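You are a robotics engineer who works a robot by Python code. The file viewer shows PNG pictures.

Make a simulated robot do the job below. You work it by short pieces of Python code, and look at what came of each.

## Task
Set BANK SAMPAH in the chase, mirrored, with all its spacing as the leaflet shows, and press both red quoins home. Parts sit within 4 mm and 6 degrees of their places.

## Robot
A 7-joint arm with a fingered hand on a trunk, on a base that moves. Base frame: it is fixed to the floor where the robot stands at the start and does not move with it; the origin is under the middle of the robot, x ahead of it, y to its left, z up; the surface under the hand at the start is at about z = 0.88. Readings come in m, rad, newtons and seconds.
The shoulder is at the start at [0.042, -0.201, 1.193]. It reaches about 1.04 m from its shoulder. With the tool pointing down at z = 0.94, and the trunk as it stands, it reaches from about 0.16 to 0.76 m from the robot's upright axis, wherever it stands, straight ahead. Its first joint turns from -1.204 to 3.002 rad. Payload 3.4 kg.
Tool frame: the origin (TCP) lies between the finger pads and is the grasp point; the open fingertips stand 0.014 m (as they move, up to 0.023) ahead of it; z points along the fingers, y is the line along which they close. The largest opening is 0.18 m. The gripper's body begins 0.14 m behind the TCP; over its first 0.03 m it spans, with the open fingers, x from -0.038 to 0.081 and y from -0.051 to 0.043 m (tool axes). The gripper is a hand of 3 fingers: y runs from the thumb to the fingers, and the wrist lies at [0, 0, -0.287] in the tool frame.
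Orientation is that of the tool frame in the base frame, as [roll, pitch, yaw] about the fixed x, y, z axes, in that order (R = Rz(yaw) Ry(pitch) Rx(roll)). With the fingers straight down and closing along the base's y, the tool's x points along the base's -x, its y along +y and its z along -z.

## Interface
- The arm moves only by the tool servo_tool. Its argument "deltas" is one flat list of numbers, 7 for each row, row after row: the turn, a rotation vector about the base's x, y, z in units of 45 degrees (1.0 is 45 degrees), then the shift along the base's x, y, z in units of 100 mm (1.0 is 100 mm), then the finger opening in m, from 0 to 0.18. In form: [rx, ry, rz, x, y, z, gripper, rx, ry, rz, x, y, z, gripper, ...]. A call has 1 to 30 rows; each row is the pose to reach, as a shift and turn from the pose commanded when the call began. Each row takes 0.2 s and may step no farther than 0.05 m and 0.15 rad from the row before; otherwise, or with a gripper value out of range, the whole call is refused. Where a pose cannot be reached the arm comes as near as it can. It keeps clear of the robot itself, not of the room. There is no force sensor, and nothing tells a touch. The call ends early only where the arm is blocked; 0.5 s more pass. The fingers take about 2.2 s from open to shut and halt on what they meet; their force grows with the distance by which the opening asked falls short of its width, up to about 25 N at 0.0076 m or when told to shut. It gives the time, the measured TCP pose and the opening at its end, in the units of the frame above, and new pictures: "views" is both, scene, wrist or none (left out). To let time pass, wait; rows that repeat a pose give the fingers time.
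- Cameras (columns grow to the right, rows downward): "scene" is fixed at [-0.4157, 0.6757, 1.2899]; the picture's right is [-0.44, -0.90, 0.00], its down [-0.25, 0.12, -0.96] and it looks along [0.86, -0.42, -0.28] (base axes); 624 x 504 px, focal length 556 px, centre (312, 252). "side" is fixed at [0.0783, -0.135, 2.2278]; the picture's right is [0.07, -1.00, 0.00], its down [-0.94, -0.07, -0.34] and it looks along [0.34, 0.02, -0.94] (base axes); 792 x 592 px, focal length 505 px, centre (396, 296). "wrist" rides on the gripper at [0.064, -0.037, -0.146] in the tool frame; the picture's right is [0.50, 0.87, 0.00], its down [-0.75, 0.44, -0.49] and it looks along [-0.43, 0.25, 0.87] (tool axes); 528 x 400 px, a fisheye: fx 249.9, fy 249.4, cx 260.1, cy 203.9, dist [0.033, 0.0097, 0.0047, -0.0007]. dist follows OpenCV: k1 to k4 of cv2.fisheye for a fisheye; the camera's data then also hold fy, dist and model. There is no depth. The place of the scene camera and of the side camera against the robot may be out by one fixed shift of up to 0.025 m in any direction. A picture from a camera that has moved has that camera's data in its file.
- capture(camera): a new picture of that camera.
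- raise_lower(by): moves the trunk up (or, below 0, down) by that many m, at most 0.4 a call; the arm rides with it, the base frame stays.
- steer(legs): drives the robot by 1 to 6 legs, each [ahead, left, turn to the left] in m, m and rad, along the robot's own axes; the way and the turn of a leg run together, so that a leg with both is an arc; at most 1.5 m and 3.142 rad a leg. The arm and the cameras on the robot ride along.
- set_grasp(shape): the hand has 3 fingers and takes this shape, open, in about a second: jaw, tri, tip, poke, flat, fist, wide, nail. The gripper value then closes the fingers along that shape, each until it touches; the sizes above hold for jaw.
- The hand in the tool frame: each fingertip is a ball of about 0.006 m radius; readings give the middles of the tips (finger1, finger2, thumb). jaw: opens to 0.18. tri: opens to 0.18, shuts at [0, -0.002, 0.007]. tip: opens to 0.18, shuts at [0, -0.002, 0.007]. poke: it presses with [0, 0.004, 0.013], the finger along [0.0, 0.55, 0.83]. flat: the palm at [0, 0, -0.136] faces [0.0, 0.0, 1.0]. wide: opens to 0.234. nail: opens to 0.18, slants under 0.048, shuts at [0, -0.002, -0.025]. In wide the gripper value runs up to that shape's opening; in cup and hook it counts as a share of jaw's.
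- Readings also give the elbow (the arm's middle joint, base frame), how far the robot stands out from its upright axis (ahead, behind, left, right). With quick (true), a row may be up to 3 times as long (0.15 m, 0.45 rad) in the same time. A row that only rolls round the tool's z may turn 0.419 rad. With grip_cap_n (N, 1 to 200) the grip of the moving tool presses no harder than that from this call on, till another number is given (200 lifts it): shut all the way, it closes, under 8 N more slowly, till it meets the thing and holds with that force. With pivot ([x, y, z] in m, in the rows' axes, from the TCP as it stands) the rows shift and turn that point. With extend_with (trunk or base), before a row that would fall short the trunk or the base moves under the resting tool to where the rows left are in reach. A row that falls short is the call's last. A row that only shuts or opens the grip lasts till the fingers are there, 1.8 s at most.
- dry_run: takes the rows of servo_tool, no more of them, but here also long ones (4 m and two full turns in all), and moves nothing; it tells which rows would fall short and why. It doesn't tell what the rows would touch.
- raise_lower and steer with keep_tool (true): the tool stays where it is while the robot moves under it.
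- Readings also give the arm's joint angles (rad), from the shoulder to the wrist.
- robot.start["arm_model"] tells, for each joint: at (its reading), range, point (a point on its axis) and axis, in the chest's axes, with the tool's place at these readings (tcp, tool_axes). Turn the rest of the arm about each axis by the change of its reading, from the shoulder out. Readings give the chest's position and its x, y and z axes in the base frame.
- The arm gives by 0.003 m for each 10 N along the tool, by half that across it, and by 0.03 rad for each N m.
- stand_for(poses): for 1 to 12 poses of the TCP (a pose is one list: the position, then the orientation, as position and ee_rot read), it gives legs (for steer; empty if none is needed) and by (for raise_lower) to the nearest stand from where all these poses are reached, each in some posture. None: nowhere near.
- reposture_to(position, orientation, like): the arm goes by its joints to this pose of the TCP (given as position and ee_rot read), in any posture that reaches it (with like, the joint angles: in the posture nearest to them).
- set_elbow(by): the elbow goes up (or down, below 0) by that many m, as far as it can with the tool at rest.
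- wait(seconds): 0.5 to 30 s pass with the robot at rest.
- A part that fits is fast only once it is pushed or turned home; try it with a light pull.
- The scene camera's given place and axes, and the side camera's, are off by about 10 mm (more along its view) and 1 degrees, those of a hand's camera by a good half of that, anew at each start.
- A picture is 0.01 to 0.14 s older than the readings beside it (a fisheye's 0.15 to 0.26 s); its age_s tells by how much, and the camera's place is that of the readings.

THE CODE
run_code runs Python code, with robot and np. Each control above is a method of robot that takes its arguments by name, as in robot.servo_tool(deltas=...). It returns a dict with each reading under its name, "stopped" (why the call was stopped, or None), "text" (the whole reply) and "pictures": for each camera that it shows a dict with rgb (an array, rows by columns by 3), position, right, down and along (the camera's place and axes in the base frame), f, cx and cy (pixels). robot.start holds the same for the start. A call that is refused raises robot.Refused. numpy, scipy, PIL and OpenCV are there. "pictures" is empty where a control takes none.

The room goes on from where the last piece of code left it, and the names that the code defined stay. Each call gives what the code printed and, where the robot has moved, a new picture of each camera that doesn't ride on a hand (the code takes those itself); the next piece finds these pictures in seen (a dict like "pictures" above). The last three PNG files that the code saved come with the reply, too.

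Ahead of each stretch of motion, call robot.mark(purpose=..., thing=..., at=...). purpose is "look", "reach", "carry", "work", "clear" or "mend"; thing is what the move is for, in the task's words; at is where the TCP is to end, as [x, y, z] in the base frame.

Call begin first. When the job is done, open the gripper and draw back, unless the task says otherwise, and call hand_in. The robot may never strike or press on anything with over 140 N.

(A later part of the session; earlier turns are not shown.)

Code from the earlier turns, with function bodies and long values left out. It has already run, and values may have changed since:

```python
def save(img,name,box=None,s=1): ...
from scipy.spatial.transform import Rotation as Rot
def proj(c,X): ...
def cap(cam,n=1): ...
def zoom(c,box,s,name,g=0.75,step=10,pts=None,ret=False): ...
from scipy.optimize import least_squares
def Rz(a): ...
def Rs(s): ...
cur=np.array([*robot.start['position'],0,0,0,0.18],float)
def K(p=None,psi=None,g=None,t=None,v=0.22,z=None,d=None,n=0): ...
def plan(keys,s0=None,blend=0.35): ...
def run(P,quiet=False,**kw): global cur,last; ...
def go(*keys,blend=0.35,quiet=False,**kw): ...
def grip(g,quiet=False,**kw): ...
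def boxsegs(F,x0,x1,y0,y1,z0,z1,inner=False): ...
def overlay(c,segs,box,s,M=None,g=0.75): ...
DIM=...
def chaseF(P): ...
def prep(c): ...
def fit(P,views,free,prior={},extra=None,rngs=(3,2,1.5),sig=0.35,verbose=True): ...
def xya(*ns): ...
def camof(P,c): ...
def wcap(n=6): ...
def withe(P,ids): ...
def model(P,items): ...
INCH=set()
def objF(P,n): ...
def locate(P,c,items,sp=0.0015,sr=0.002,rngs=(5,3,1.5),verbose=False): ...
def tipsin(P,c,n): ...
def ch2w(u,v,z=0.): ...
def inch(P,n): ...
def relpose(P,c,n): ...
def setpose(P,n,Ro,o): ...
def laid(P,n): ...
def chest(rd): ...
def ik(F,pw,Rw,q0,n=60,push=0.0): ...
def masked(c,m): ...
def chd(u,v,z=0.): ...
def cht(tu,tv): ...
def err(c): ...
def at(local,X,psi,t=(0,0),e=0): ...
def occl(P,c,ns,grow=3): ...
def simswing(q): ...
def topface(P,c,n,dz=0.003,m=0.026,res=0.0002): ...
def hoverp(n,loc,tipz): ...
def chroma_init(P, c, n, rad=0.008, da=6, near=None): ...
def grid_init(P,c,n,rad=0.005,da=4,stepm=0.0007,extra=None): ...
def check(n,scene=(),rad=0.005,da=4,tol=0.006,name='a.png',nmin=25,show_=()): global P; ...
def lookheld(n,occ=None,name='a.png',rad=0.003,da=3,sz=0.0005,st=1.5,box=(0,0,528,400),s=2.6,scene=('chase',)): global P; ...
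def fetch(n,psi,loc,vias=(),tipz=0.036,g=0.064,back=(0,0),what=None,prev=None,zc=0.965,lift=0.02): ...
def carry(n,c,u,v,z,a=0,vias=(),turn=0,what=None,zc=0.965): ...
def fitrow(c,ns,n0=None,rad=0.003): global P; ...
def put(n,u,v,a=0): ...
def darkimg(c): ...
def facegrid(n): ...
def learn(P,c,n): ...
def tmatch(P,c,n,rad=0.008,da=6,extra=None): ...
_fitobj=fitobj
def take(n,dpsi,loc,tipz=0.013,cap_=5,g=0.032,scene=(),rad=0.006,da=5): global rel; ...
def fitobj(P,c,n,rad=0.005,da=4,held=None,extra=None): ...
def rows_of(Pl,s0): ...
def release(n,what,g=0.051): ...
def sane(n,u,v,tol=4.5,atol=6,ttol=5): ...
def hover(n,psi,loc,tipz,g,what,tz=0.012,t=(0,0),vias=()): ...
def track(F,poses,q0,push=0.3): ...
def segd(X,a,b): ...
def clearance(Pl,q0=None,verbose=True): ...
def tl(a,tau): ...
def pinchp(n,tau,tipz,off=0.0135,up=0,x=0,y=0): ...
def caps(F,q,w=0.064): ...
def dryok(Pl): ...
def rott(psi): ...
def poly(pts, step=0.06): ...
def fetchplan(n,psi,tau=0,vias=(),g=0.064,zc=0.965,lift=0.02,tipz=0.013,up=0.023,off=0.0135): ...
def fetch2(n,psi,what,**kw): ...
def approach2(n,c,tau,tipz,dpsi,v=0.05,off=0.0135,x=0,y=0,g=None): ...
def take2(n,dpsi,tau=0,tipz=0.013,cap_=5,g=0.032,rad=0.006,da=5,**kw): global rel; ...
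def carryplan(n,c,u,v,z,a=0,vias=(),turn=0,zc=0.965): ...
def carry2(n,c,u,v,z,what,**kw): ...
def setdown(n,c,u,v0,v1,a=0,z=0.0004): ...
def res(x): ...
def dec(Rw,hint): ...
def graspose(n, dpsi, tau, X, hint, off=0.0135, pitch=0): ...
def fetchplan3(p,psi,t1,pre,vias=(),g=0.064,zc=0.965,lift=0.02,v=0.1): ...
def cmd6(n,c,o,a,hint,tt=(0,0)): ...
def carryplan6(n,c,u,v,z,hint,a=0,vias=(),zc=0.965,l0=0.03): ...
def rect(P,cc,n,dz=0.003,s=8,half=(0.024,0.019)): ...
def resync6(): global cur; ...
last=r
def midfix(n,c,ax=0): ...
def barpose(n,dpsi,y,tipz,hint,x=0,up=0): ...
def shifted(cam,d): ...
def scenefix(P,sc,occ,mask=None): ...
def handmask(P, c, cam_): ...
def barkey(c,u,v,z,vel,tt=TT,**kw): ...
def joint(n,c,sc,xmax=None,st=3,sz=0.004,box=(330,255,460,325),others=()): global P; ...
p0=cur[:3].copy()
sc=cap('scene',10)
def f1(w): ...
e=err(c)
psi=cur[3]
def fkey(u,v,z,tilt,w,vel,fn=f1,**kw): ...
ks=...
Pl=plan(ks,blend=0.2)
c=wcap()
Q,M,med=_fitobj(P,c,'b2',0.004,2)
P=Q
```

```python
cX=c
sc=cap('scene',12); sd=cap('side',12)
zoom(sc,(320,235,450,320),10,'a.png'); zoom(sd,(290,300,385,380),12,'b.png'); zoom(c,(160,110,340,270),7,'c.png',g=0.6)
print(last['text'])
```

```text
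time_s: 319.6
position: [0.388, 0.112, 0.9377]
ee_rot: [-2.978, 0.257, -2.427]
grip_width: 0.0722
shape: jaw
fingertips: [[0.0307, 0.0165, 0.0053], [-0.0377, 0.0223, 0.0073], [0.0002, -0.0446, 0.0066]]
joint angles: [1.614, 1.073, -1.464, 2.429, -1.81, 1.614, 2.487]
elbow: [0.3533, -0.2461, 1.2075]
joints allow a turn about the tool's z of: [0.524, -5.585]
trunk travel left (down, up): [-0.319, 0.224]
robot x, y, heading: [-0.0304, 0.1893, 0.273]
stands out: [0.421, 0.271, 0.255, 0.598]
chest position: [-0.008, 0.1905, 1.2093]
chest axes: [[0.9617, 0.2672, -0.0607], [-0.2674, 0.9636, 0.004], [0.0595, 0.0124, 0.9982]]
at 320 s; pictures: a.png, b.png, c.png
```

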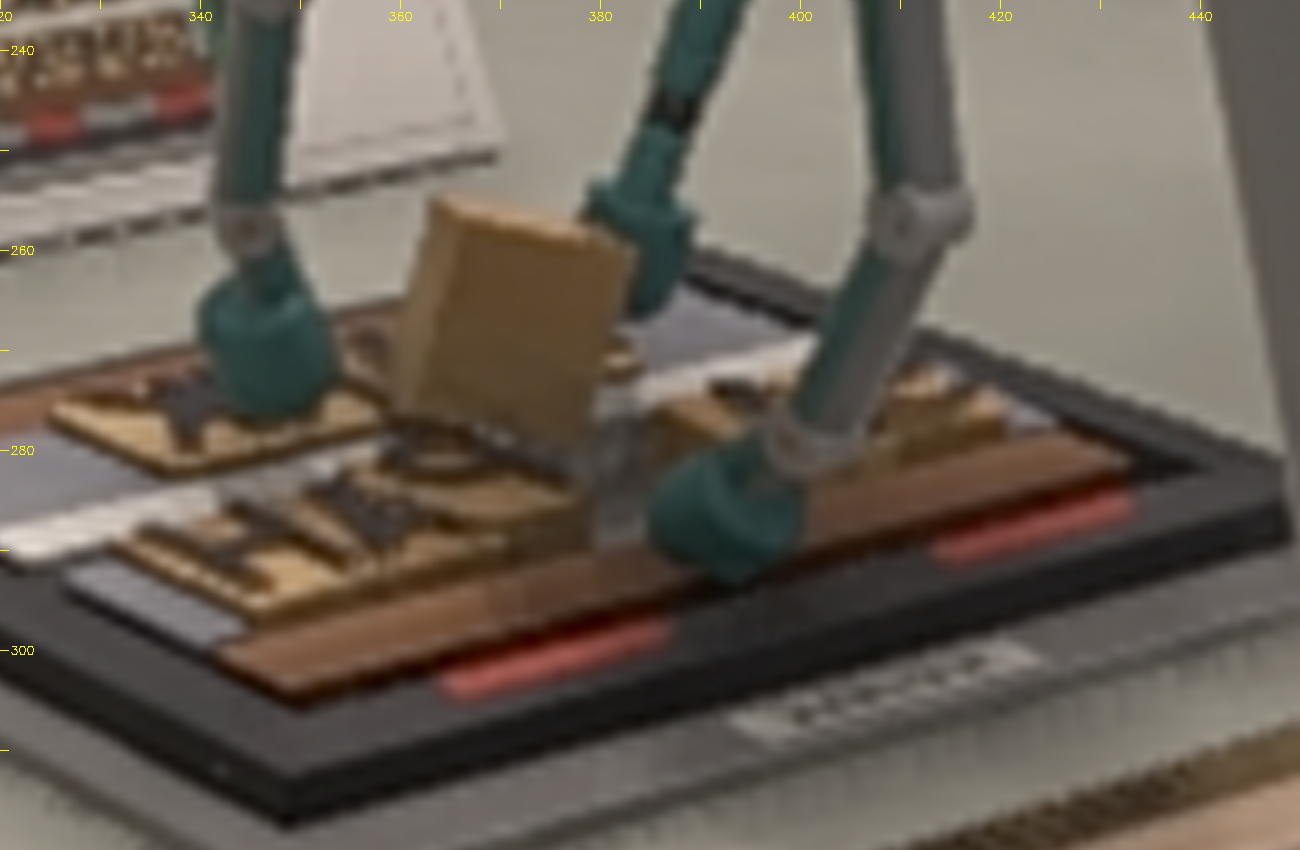

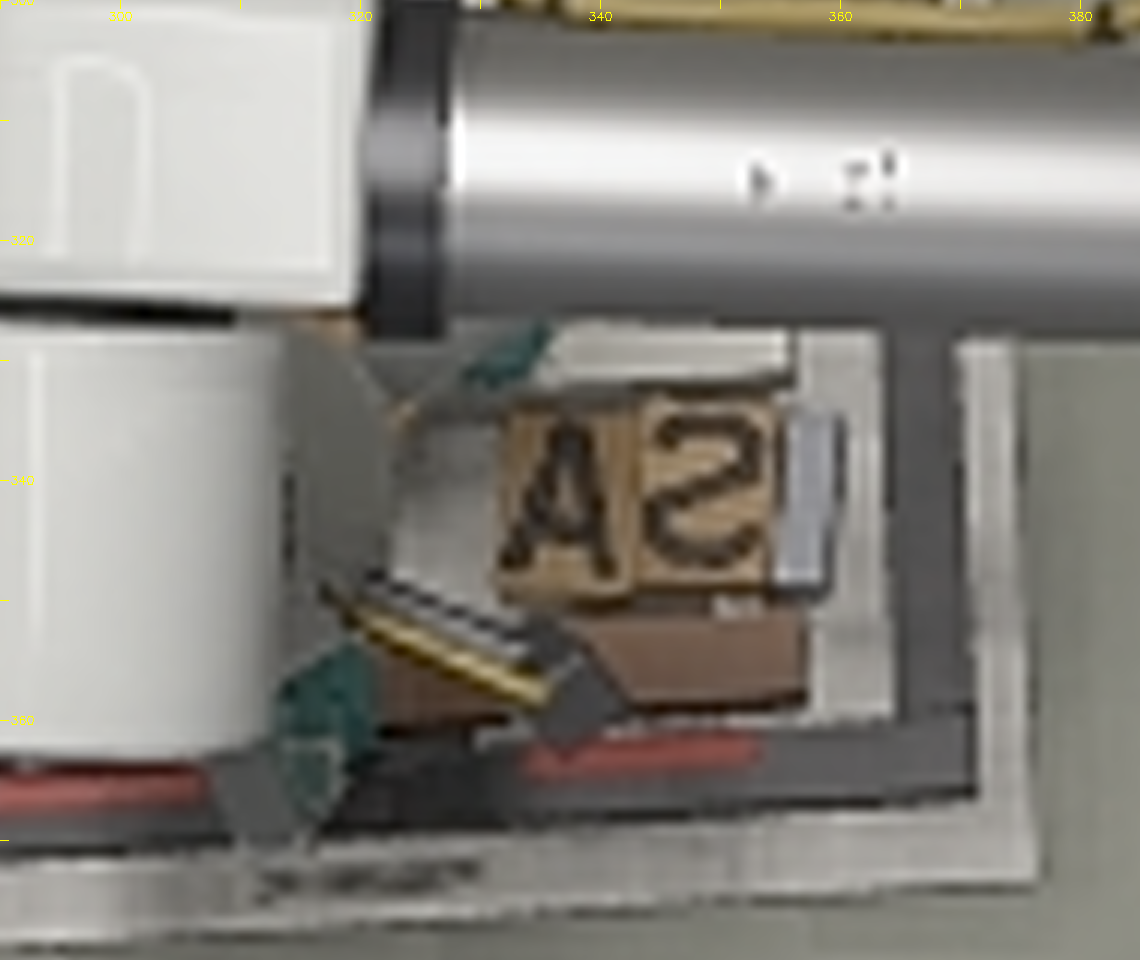

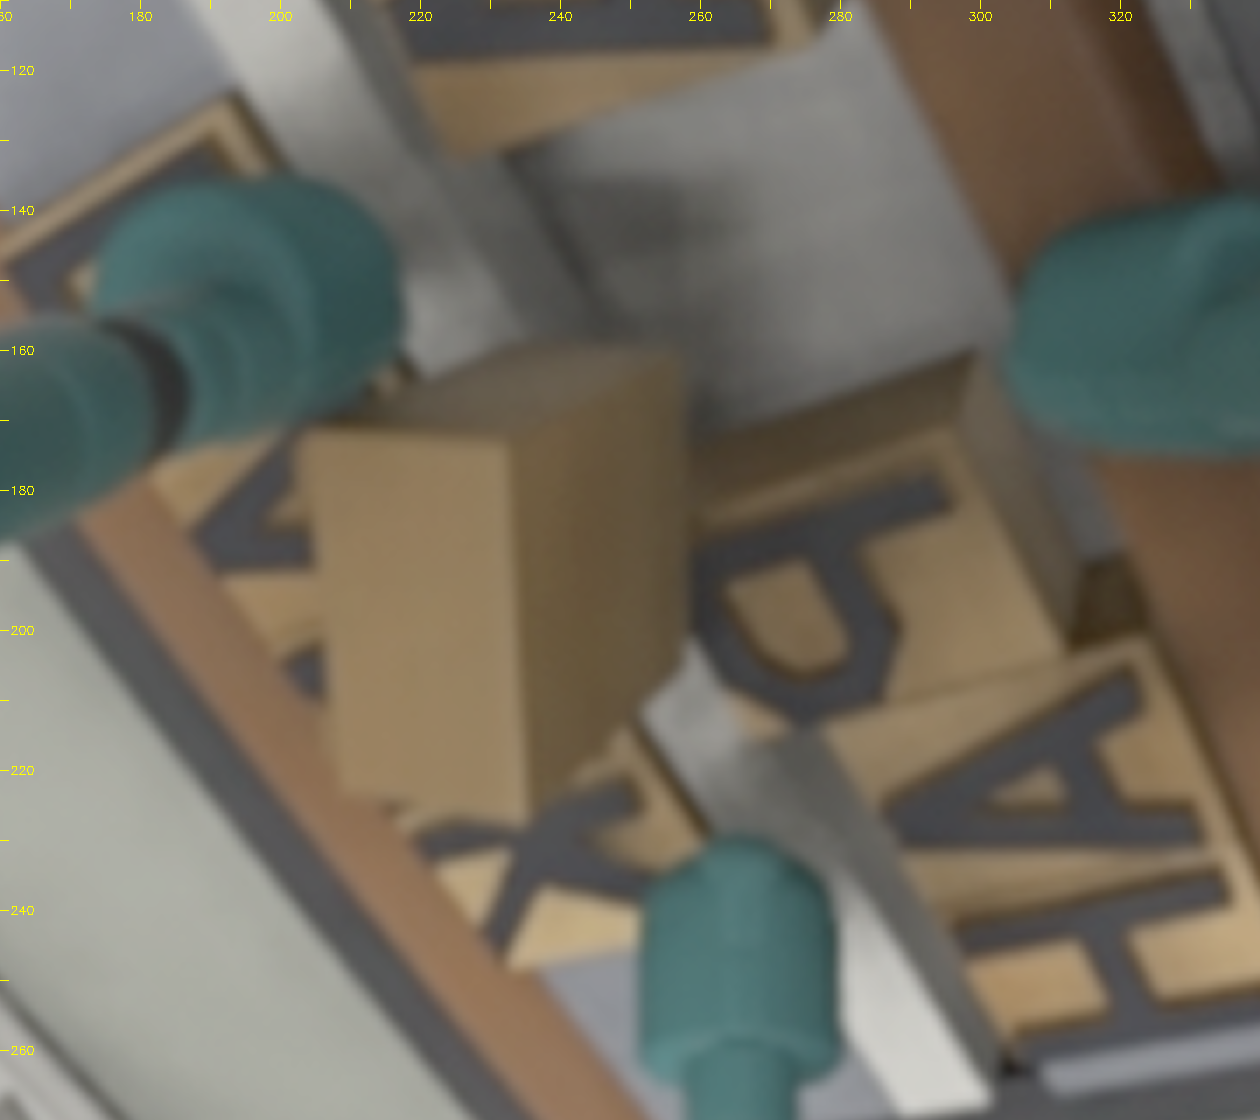

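```python
obsM=[(c,[((-1,-1,0),(232.5,173)),((-1,1,0),(235.5,227)),((-1,-1,1),(202.5,171)),((-1,1,1),(208,223.5)),((1,-1,0),(258,161)),((1,1,0),(257.5,203))]),
(sc,[((-1,1,0),(365,258)),((-1,-1,0),(383.5,261)),((1,-1,0),(378,280)),((1,1,0),(361,275.5)),((-1,1,1),(363,255.3))])]
def pnp(obs,dims,R0,o0):
    def res(x):
        R=Rot.from_rotvec(x[3:]).as_matrix()@R0; r=[]
        for cc,L in obs:
            X=np.array([[s[0]*dims[0]/2,s[1]*dims[1]/2,s[2]*dims[2]] for s,_ in L])@R.T+x[:3]; r+=list((proj(camof(P,cc),X)-np.array([u for _,u in L])).ravel())
        return np.array(r)
    s=least_squares(res,np.r_[o0,0,0,0],x_scale=[.001]*3+[.02]*3,loss='soft_l1'); print(np.round(s.fun,1)); return Rot.from_rotvec(s.x[3:]).as_matrix()@R0,s.x[:3]
RM,oM=pnp(obsM,(0.0397,0.036,0.0193),Rz(P['ca']-30)@Rot.from_euler('y',90,degrees=True).as_matrix(),ch2w(-0.07,-0.11,0.04))
Rc,oc=chaseF(P); tochase=lambda X:np.round(((np.array(X)-oc)@Rc-[0,0,P['zf']])*1e3,1)
print(np.round(Rc.T@RM,3)); 
for sx in(-1,1):
    for sy in(-1,1):
        for sz in(0,1): print(sx,sy,sz,tochase(oM+RM@[sx*0.01985,sy*0.018,sz*0.0193]))
print('centre',tochase(oM+RM@[0,0,0.01]))
for n,(u,v,a) in dict(t1=(-105,-6,0),H=(-105,-27,0),A1=(-104,-57,0),Pp=(-94,-87,0),A3=(-101,-162,-3),S=(-99,-192,-3),t2=(-104,-214,-5)).items(): put(n,u*1e-3,v*1e-3,a)
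put('b2',-0.135,-0.1058,-90)
Q,M_,med=_fitobj(P,c,'b2',0.005,2); print('b2',len(M_),med,inch(Q,'b2')); P=Q
INCH.discard('M'); fitrow(c,['S','A3','Pp','A1','H','wh'])
Q,M_,med=_fitobj(P,c,'t2',0.003,4); print('t2',len(M_),med,inch(Q,'t2')); P=Q
save(overlay(camof(P,c),model(P,list(INCH))[0]+boxsegs((RM,oM),-.01985,.01985,-.018,.018,0,.0193),(100,0,400,300),4),'a.png')
save(overlay(camof(P,sc),model(P,['b2','Pp','A3'])[0]+boxsegs((RM,oM),-.01985,.01985,-.018,.018,0,.0193),(320,235,450,320),10),'b.png')
```

```text
[-0.4  0.4 -0.6  0.4  2.1 -0.   1.4 -1.  -1.1 -1.6 -0.   1.7  1.  -1.  -0.1 -0.4  0.1  0.4 -0.3  1.4 -0.  -0.5]
[[ 0.027  0.408  0.913]
 [ 0.255  0.88  -0.4  ]
 [-0.966  0.244 -0.081]]
-1 -1 0 [ -92.1 -130.4   54.7]
-1 -1 1 [ -74.5 -138.2   53.2]
-1 1 0 [-77.4 -98.8  63.5]
-1 1 1 [ -59.8 -106.5   62. ]
1 -1 0 [ -91.  -120.3   16.4]
1 -1 1 [ -73.4 -128.    14.8]
1 1 0 [-76.4 -88.6  25.1]
1 1 1 [-58.8 -96.3  23.6]
centre [ -75.1 -113.5   39.1]
b2 67 0.4960167173817306 [-134.5 -105.9    0.    -1.1]
  glyph match 0.96 S 78 0.43 [-102.2 -191.4    0.    -6.4]
  glyph match 0.96 A3 34 0.55 [-101.6 -160.6    0.    -5.5]
  glyph match 0.88 Pp 59 0.34 [-94.7 -87.7   0.    1.3]
  glyph match 0.93 A1 51 0.26 [-104.5  -57.4    0.     0.8]
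  glyph match 0.80 H 34 0.77 [-104.4  -26.5    0.    -0.1]
wh 74 0.22 [ -67.7 -105.4    0.    -0. ]
t2 69 0.2054534145934785 [-103.7 -212.7    0.    -9. ]
at 320 s; pictures: a.png, b.png
```

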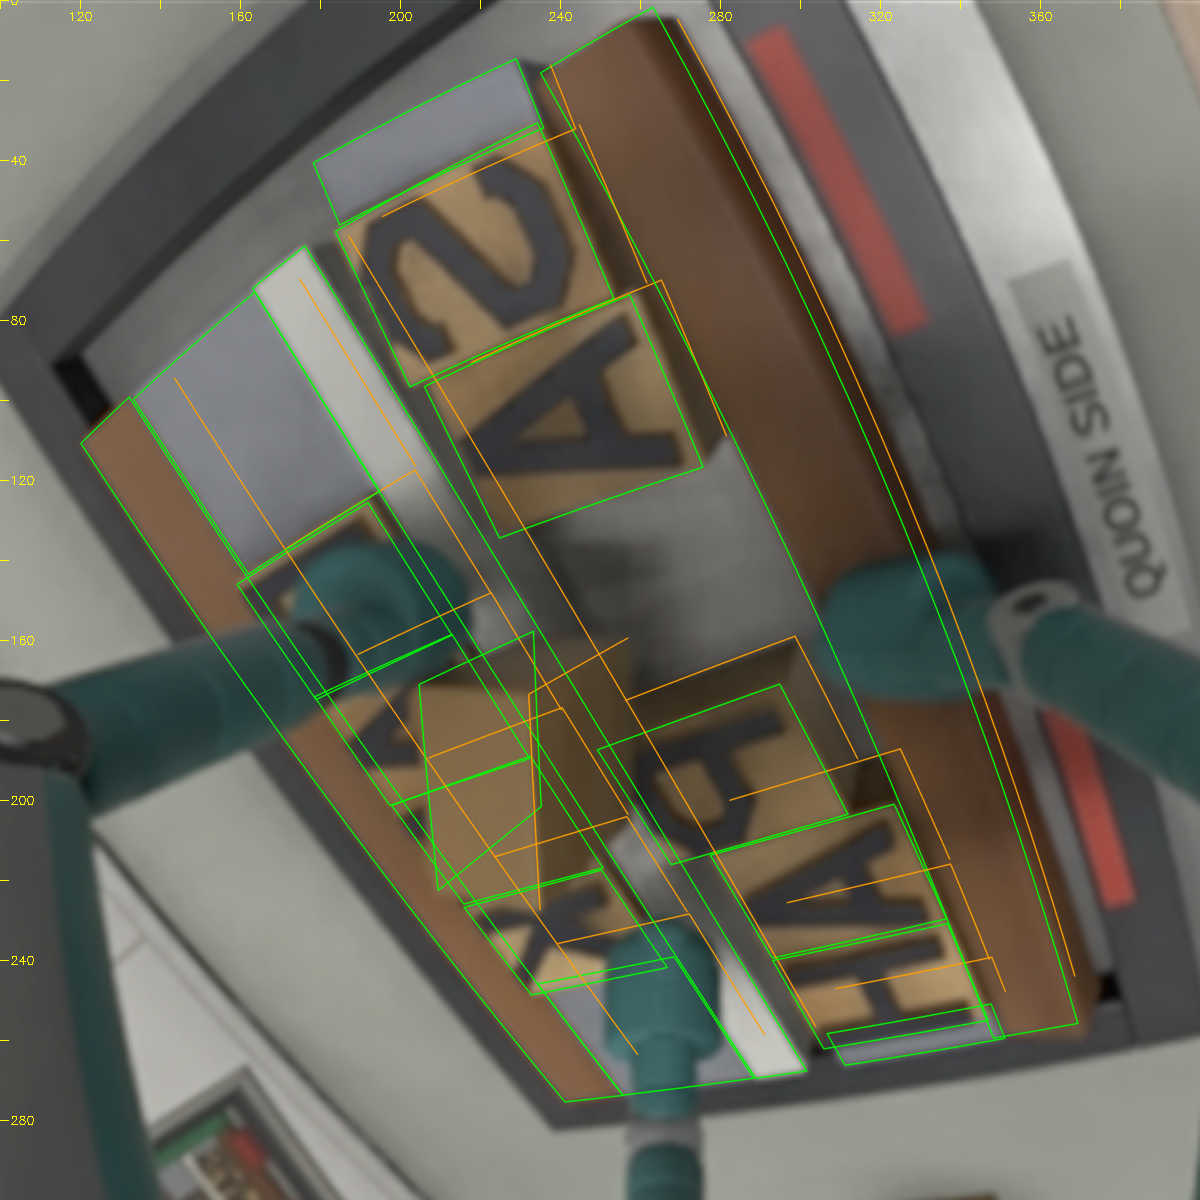

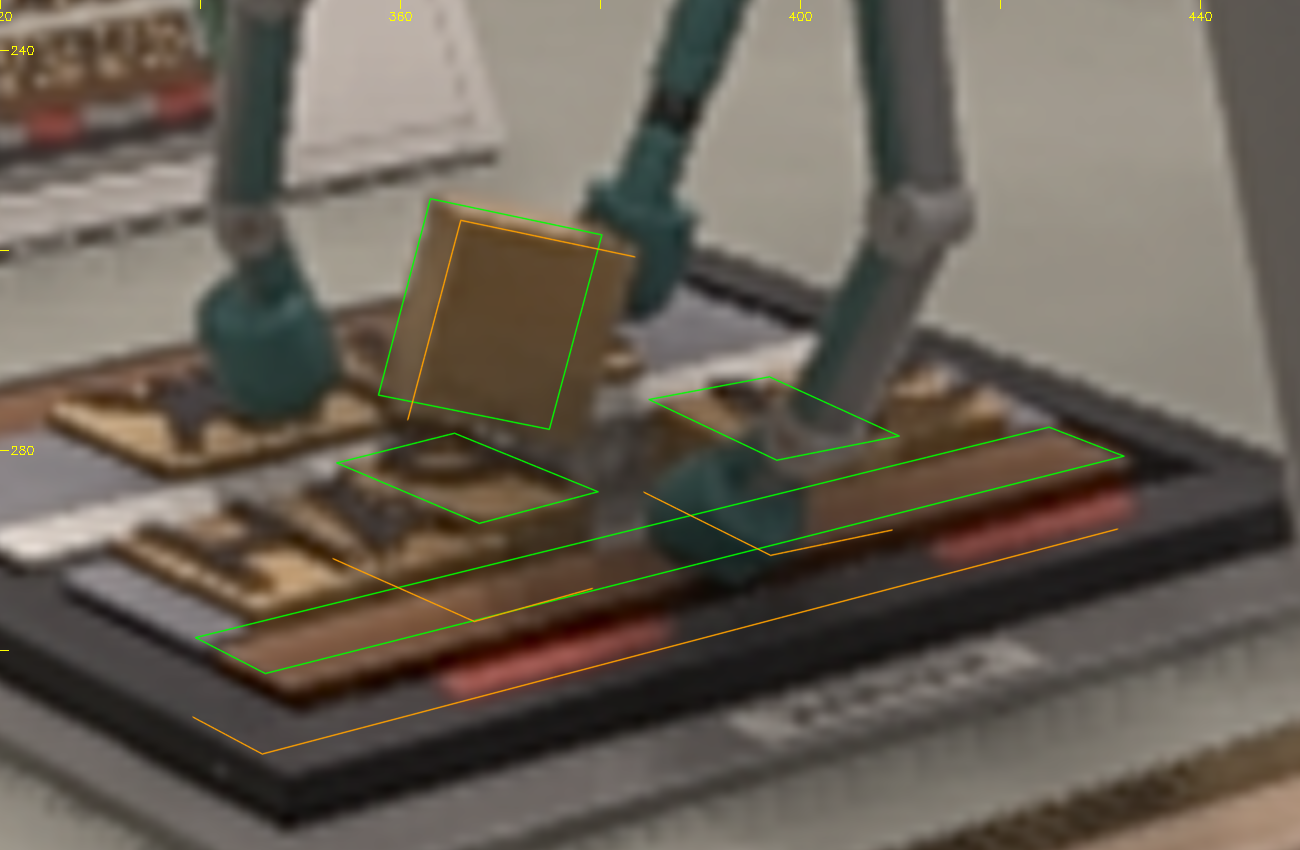

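```python
put('b2',-0.1365,-0.1058,-90)
DIM['Ms']=('wM','sh','sa')
R2=np.stack([RM[:,1],-RM[:,2],-RM[:,0]],1); o2=oM+RM@[0.01985,0,0.00965]; setpose(P,'Ms',R2,o2); print([round(float(P['Ms'+k]),4) for k in('x','y','z','a_','t0','t1')])
pg,psi,t=graspose('Ms',0,-12,[0,-0.0005,0.029],74,off=0.0138); ph=pg+R2[:,2]*0.036; print(pg,psi,t)
p0=cur[:3].copy()
ks=[K(p0+chd(0.009,-0.001,0.010),v=0.035),K(p0+chd(0.008,-0.003,0.022),g=0.09,v=0.06),K(p0+chd(0.006,-0.004,0.066),v=0.1),K(ph+[0,0,0.012],psi,t=t,g=0.060,v=0.1),K(ph,v=0.06)]
Pl=plan(ks,blend=0.25); dryok(Pl); clearance(Pl)
def tipsat(s):
    r=s[6]/2+0.006; return np.array([[r*np.cos(a),r*np.sin(a),0.0074] for a in np.radians([30,150,270])])@Rs(s).T+s[:3]
def boxdist(X,n,grow=(0,0,0)):
    R,o=objF(P,n); a,b,h=[P[k] for k in DIM[n]]; q=(X-o)@R-[0,0,h/2]; return np.linalg.norm(np.maximum(np.abs(q)-np.array([a,b,h])/2-grow,0),axis=-1)
for s in Pl: print(np.round(boxdist(tipsat(s),'Ms',(0,0.0035,0))*1e3-6,1),end=' ')
sg=np.r_[pg,psi,t,0.060]; print(tochase(tipsat(sg)))
```

```text
[0.4096, 0.1123, 0.9229, 73.4987, 14.8655, 0.4684]
[0.4248 0.0995 0.9539] 74.9975573597057 [18.0682 12.1617]
leaflet clearance 0.159 fing row 13 of 14; joint margin 0.08; end q [ 1.53  1.26 -1.39  1.92 -1.21  1.53  1.2 ] elbow [ 0.3 -0.3  1.2]
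[36.  15.9  1.9] [31.4 18.3  2.4] [31.9 23.1  6. ] [36.7 29.3 11.3] [38.9 33.9 25.3] [41.  40.7 38.6] [37.8 39.8 39.4] [33.8 37.3 38.2] [31.1 35.3 37.6] [30.1 34.1 37.4] [30.8 33.9 37.5] [32.1 34.  37.5] [27.  27.8 34.6] [23.3 23.3 33. ] [[ -91.7 -141.9   41.6]
 [ -66.3  -87.1   56.7]
 [ -30.5 -132.8   34. ]]
at 320 s; pictures: scene, side
```

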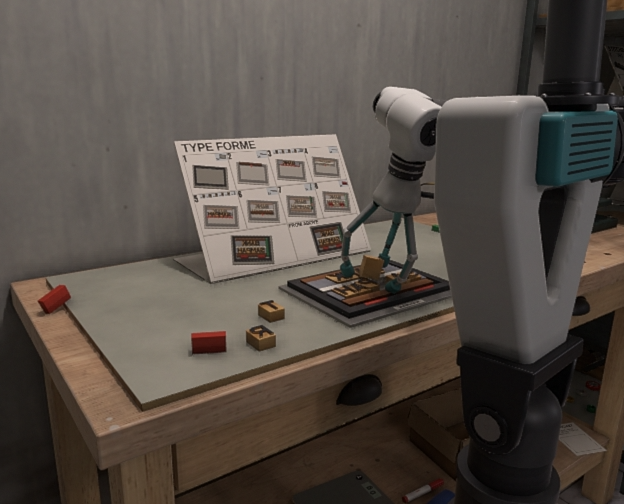

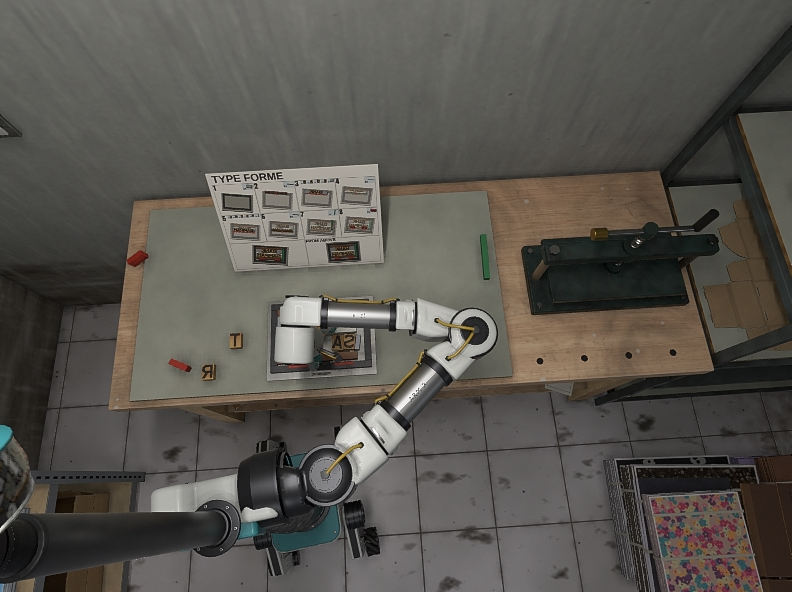

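```python
ks=[K(p0+chd(0.011,-0.0005,0.010),g=0.083,v=0.035),K(p0+chd(0.011,-0.003,0.022),g=0.092,v=0.06),K(p0+chd(0.008,-0.004,0.066),v=0.1),K(ph+[0,0,0.008],psi,t=t,g=0.060,v=0.1),K(ph,v=0.06)]
Pl=plan(ks,blend=0.25); dryok(Pl)
robot.mark(purpose='mend',thing='sort M',at=pg.tolist()); run(Pl)
c=wcap(); P=withe(P,[c['id']]); P=locate(P,occl(P,c,list(INCH)+['Ms'],4),['chase']); sc=cap('scene',10)
save(overlay(camof(P,c),model(P,['Ms','chase','b2'])[0],(100,30,420,330),3.8),'a.png')
save(overlay(camof(P,sc),model(P,['Ms','b2'])[0],(320,215,450,320),9),'b.png'); save(c['rgb'],'c.png',s=2.4)
```

```text
t 323.6 pos [0.4261 0.0893 0.9875] err mm [ 1.1 -0.9 -1.2] rot err deg [-0.32  0.15 -0.1 ] w 0.0611 stop None
   tips [[0.0316, 0.0188, 0.0064], [-0.0324, 0.0179, 0.0078], [0.0003, -0.0368, 0.0072]] q [1.499, 1.248, -1.354, 1.936, -1.227, 1.543, 1.232]
view 94 [[1.1, -0.9, -1.2, -5.6, 2.7, -1.7], [-1.7, -0.9, -0.1, -5.8, 4.5, -1.6]]
n 112 tool err mm/mrad [-0.9 -0.1  2.  -5.   4.9 -1.5]
at 324 s; pictures: scene, side, a.png, b.png, c.png
```

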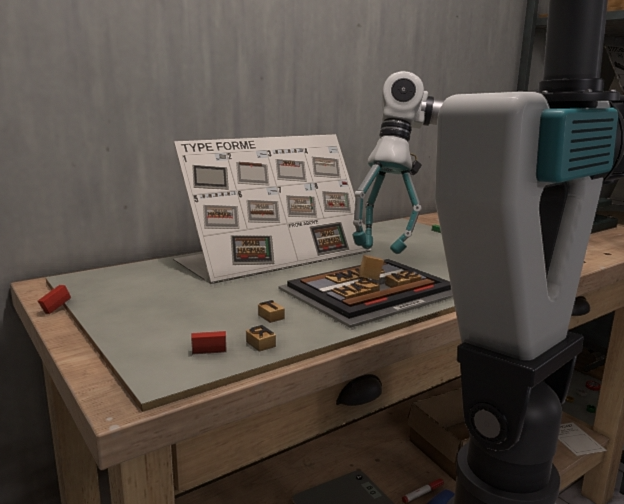

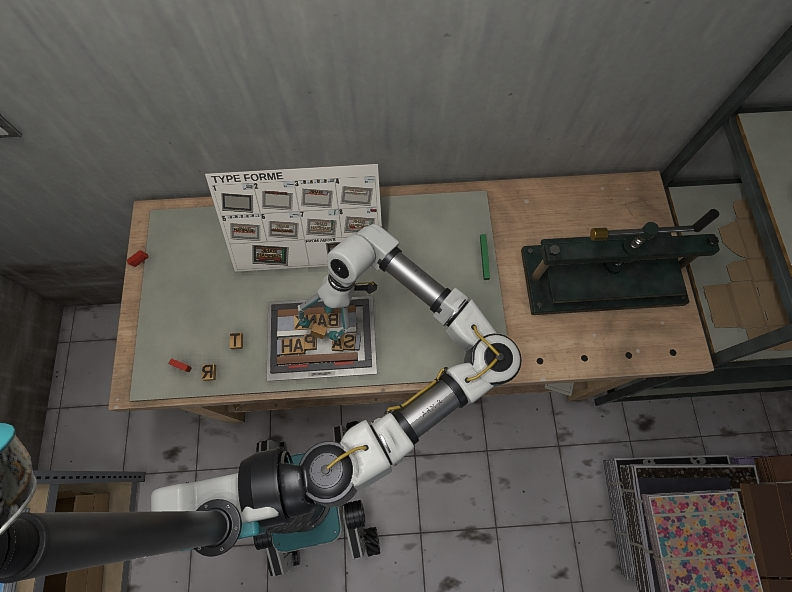

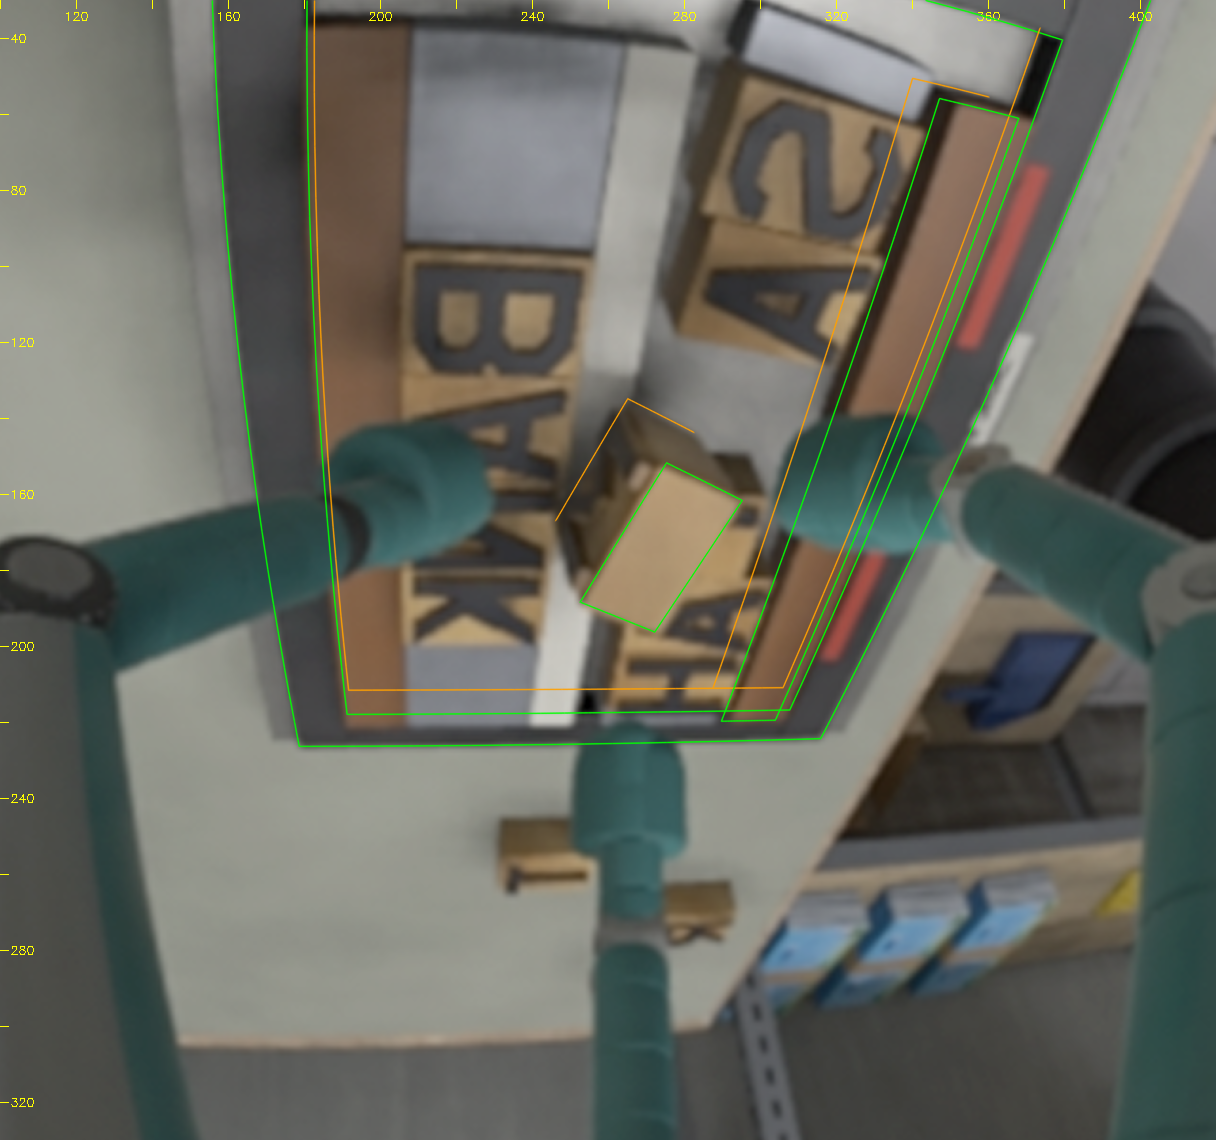

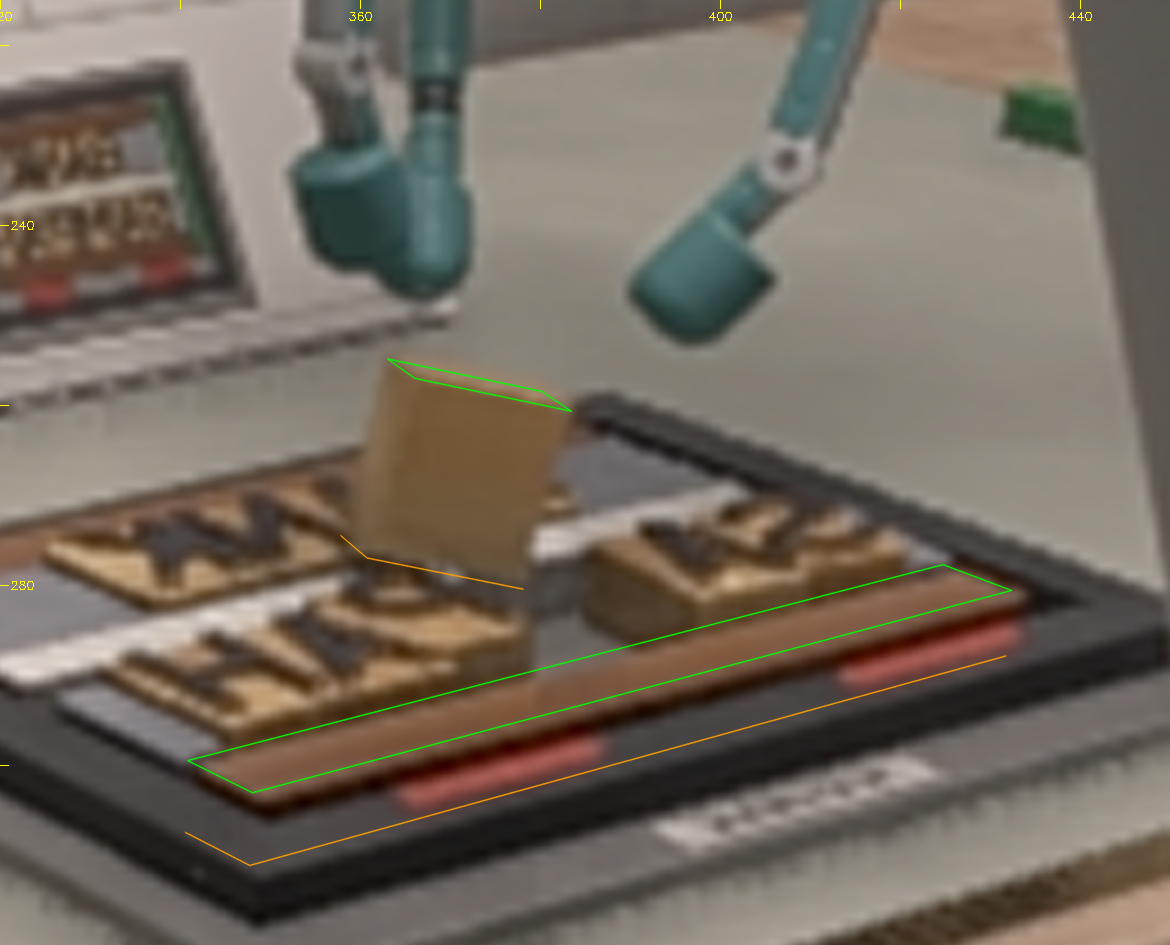

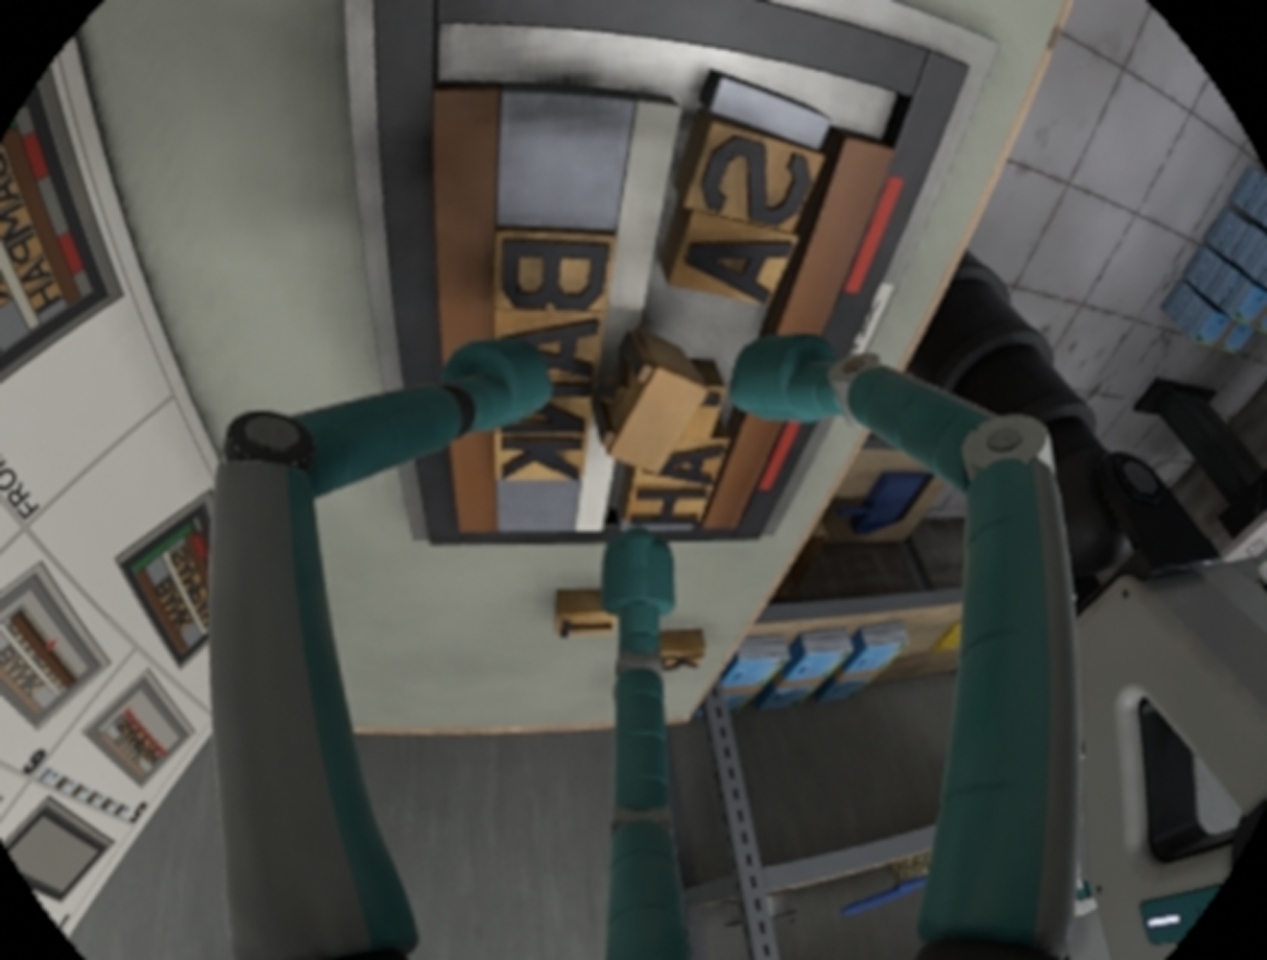

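```python
e=err(c); print(tipsin(P,c,'Ms').tolist())
go(K(pg-e+R2[:,2]*0.018,v=0.05),K(pg-e,v=0.04),blend=0.25,quiet=True); grip(0.028,grip_cap_n=5)
c=wcap(); P=withe(P,[c['id']]); P=locate(P,occl(P,c,list(INCH)+['Ms'],4),['chase']); sc=cap('scene',10)
print(tipsin(P,c,'Ms').tolist())
save(overlay(camof(P,c),model(P,['Ms'])[0],(180,100,360,260),6),'a.png')
save(overlay(camof(P,sc),model(P,['Ms'])[0],(320,215,450,320),9),'b.png')
```

```text
[[-31.5, 5.3, 69.3], [32.5, 4.5, 67.3], [-0.4, -49.0, 56.6], [0.1, -14.5, 71.4]]
t 330.4 pos [0.4259 0.1012 0.9513] err mm [ 0.2  1.6 -0.5] rot err deg [0.2  0.11 0.33] w 0.0365 stop None
   tips [[0.022, 0.0099, 0.0073], [-0.0215, 0.0096, 0.0072], [0.0001, -0.018, 0.0051]] q [1.454, 1.232, -1.407, 1.937, -1.271, 1.459, 1.208]
view 95 [[0.2, 1.6, -0.5, 3.5, 1.9, 5.8], [-2.1, 0.9, 0.7, 2.5, 0.2, 6.4]]
n 110 tool err mm/mrad [-1.3  1.7  1.3  2.2  1.8  6.7]
[[-20.6, -3.7, 27.1], [22.9, -3.7, 27.2], [1.4, -31.3, 23.4], [1.4, -14.7, 32.2]]
at 332 s; pictures: scene, side, a.png, b.png
```

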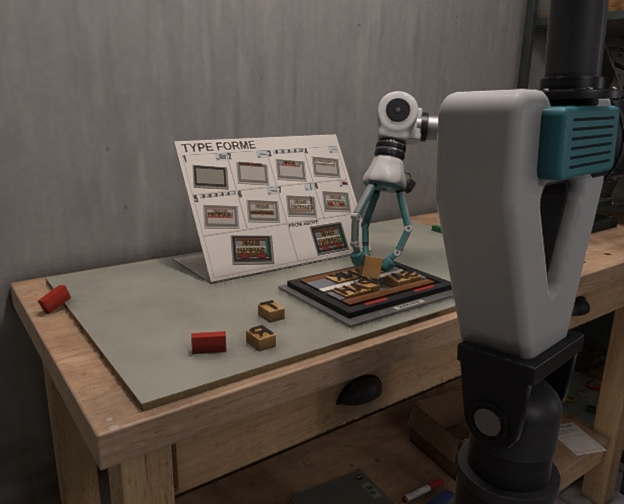

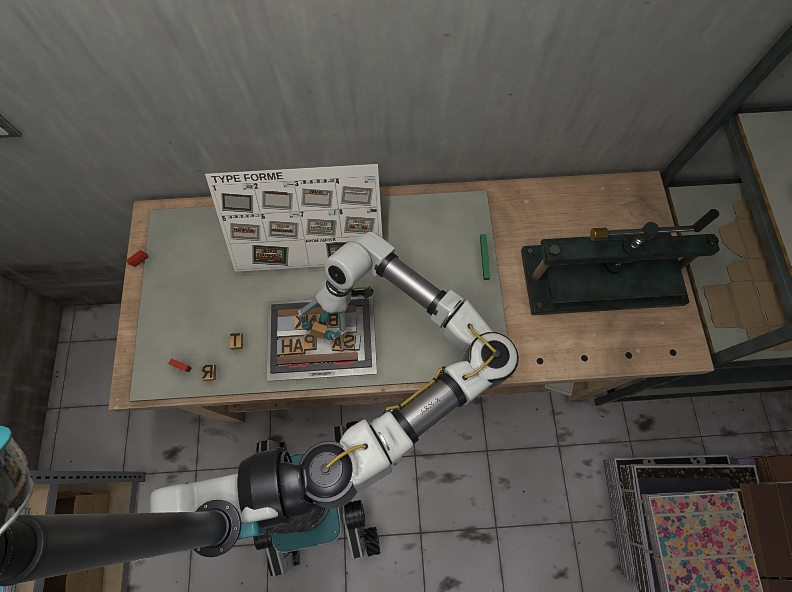

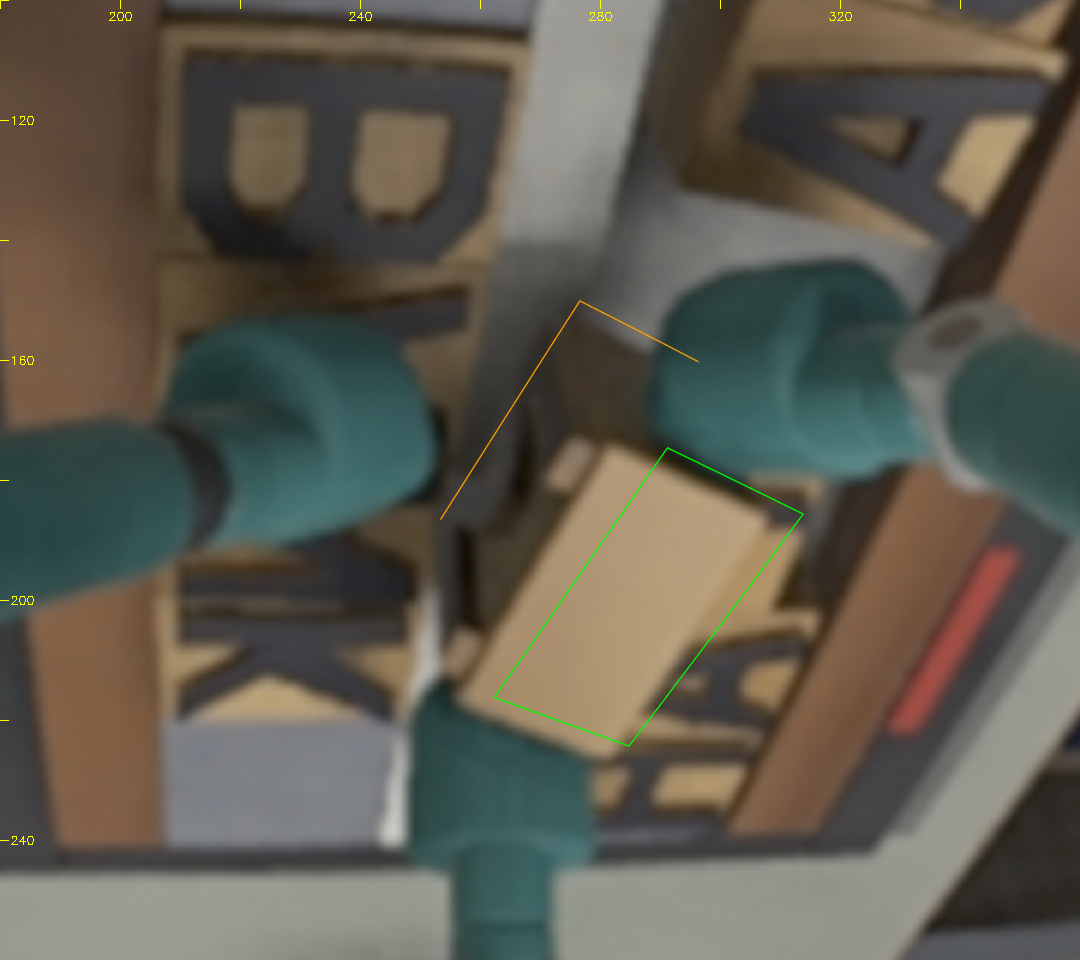

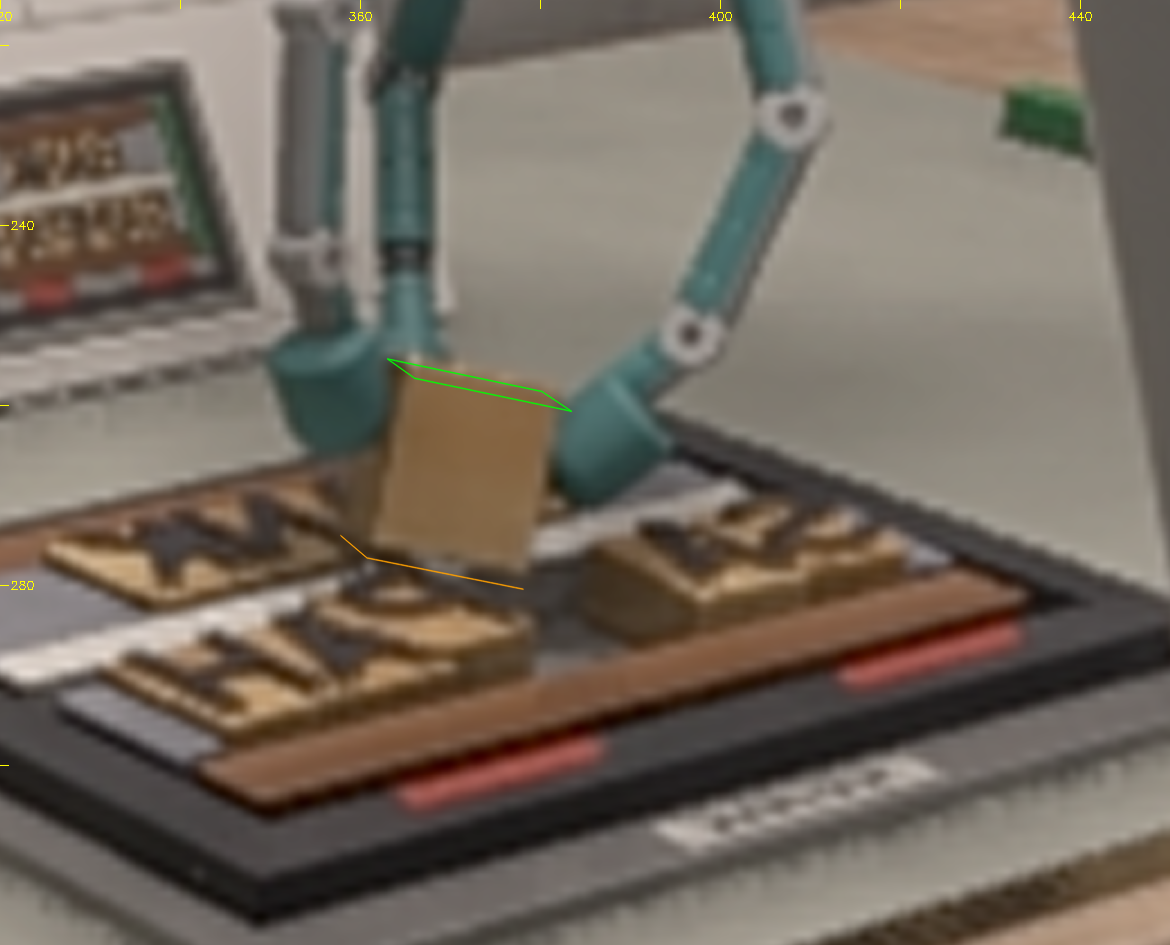

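```python
obs=[(c,[((-1,-1,1),(281.5,174.5)),((-1,1,1),(308,186.5)),((1,1,1),(281,226.5)),((1,-1,1),(256,217.5)),((-1,-1,0),(273.5,153))]),
(sc,[((1,1,1),(365.5,256.3)),((-1,1,1),(382,260)),((-1,1,0),(378,278.5)),((1,1,0),(361.5,275.5))])]
R2,o2=pnp(obs,(0.036,0.0193,0.0397),*objF(P,'Ms')); setpose(P,'Ms',R2,o2); print([round(float(P['Ms'+k]),4) for k in('x','y','z','a_','t0','t1')],tipsin(P,c,'Ms').tolist())
rel=relpose(P,c,'Ms'); AM_=95
tt=tl(AM_,50); oT=np.array([0.575,-0.165,P['zm']+0.0074+0.014])
p,psi,t=cmd6('Ms',c,oT,AM_,90,tt); print(p,psi,t)
s1=cur[:3]+R2[:,2]*0.012+[0,0,0.008]; s2=np.array([cur[0]+0.005,cur[1]-0.02,0.99])
pts,fr=poly([s2,[p[0],p[1],0.965]],0.04); ps0=cur[3]; t0=cur[4:6].copy()
ks=[K(s1,v=0.05),K(s2,v=0.1)]+[K(v_,ps0+(psi-ps0)*f,t=t0+(t-t0)*f) for v_,f in zip(pts,fr)]+[K(p,v=0.07)]
Pl=plan(ks); dryok(Pl); clearance(Pl)
F=chest(last); q,_,el=ik(F,p,Rs(Pl[-1]),[1.5,1.5,-1.4,2.2,-2,1,1.5]); print([(nm,np.round(a_,2),np.round(b_,2)) for nm,a_,b_,r in caps(F,q)[:4]])
```

```text
[ 0.2  0.2 -0.8 -0.5 -0.1 -0.   0.6  0.2  0.5 -0.4 -0.4 -1.   0.  -1.2 -0.4  0.4 -0.8  0.2]
[0.4098, 0.1139, 0.9247, 78.2535, 16.5075, 7.2103] [[-22.7, 0.6, 26.0], [20.7, -2.4, 26.2], [-2.6, -28.7, 25.7], [-1.5, -11.3, 32.4]]
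[ 0.5589 -0.1697  0.9436] 91.40586765723037 [  4.5678 -44.6608]
leaflet clearance 0.111 fing row 9 of 15; joint margin 0.36; end q [ 1.45  1.92 -1.55  2.14 -2.03  0.72  0.7 ] elbow [ 0.07 -0.38  1.23]
[('fore', array([ 0.18, -0.36,  1.22]), array([ 0.39, -0.24,  1.17])), ('hous', array([ 0.39, -0.24,  1.18]), array([ 0.35, -0.18,  1.14])), ('hand', array([ 0.36, -0.19,  1.15]), array([ 0.45, -0.18,  1.05])), ('cam', array([ 0.48, -0.24,  1.07]), array([ 0.48, -0.26,  1.09]))]
at 334 s; pictures: scene, side
```

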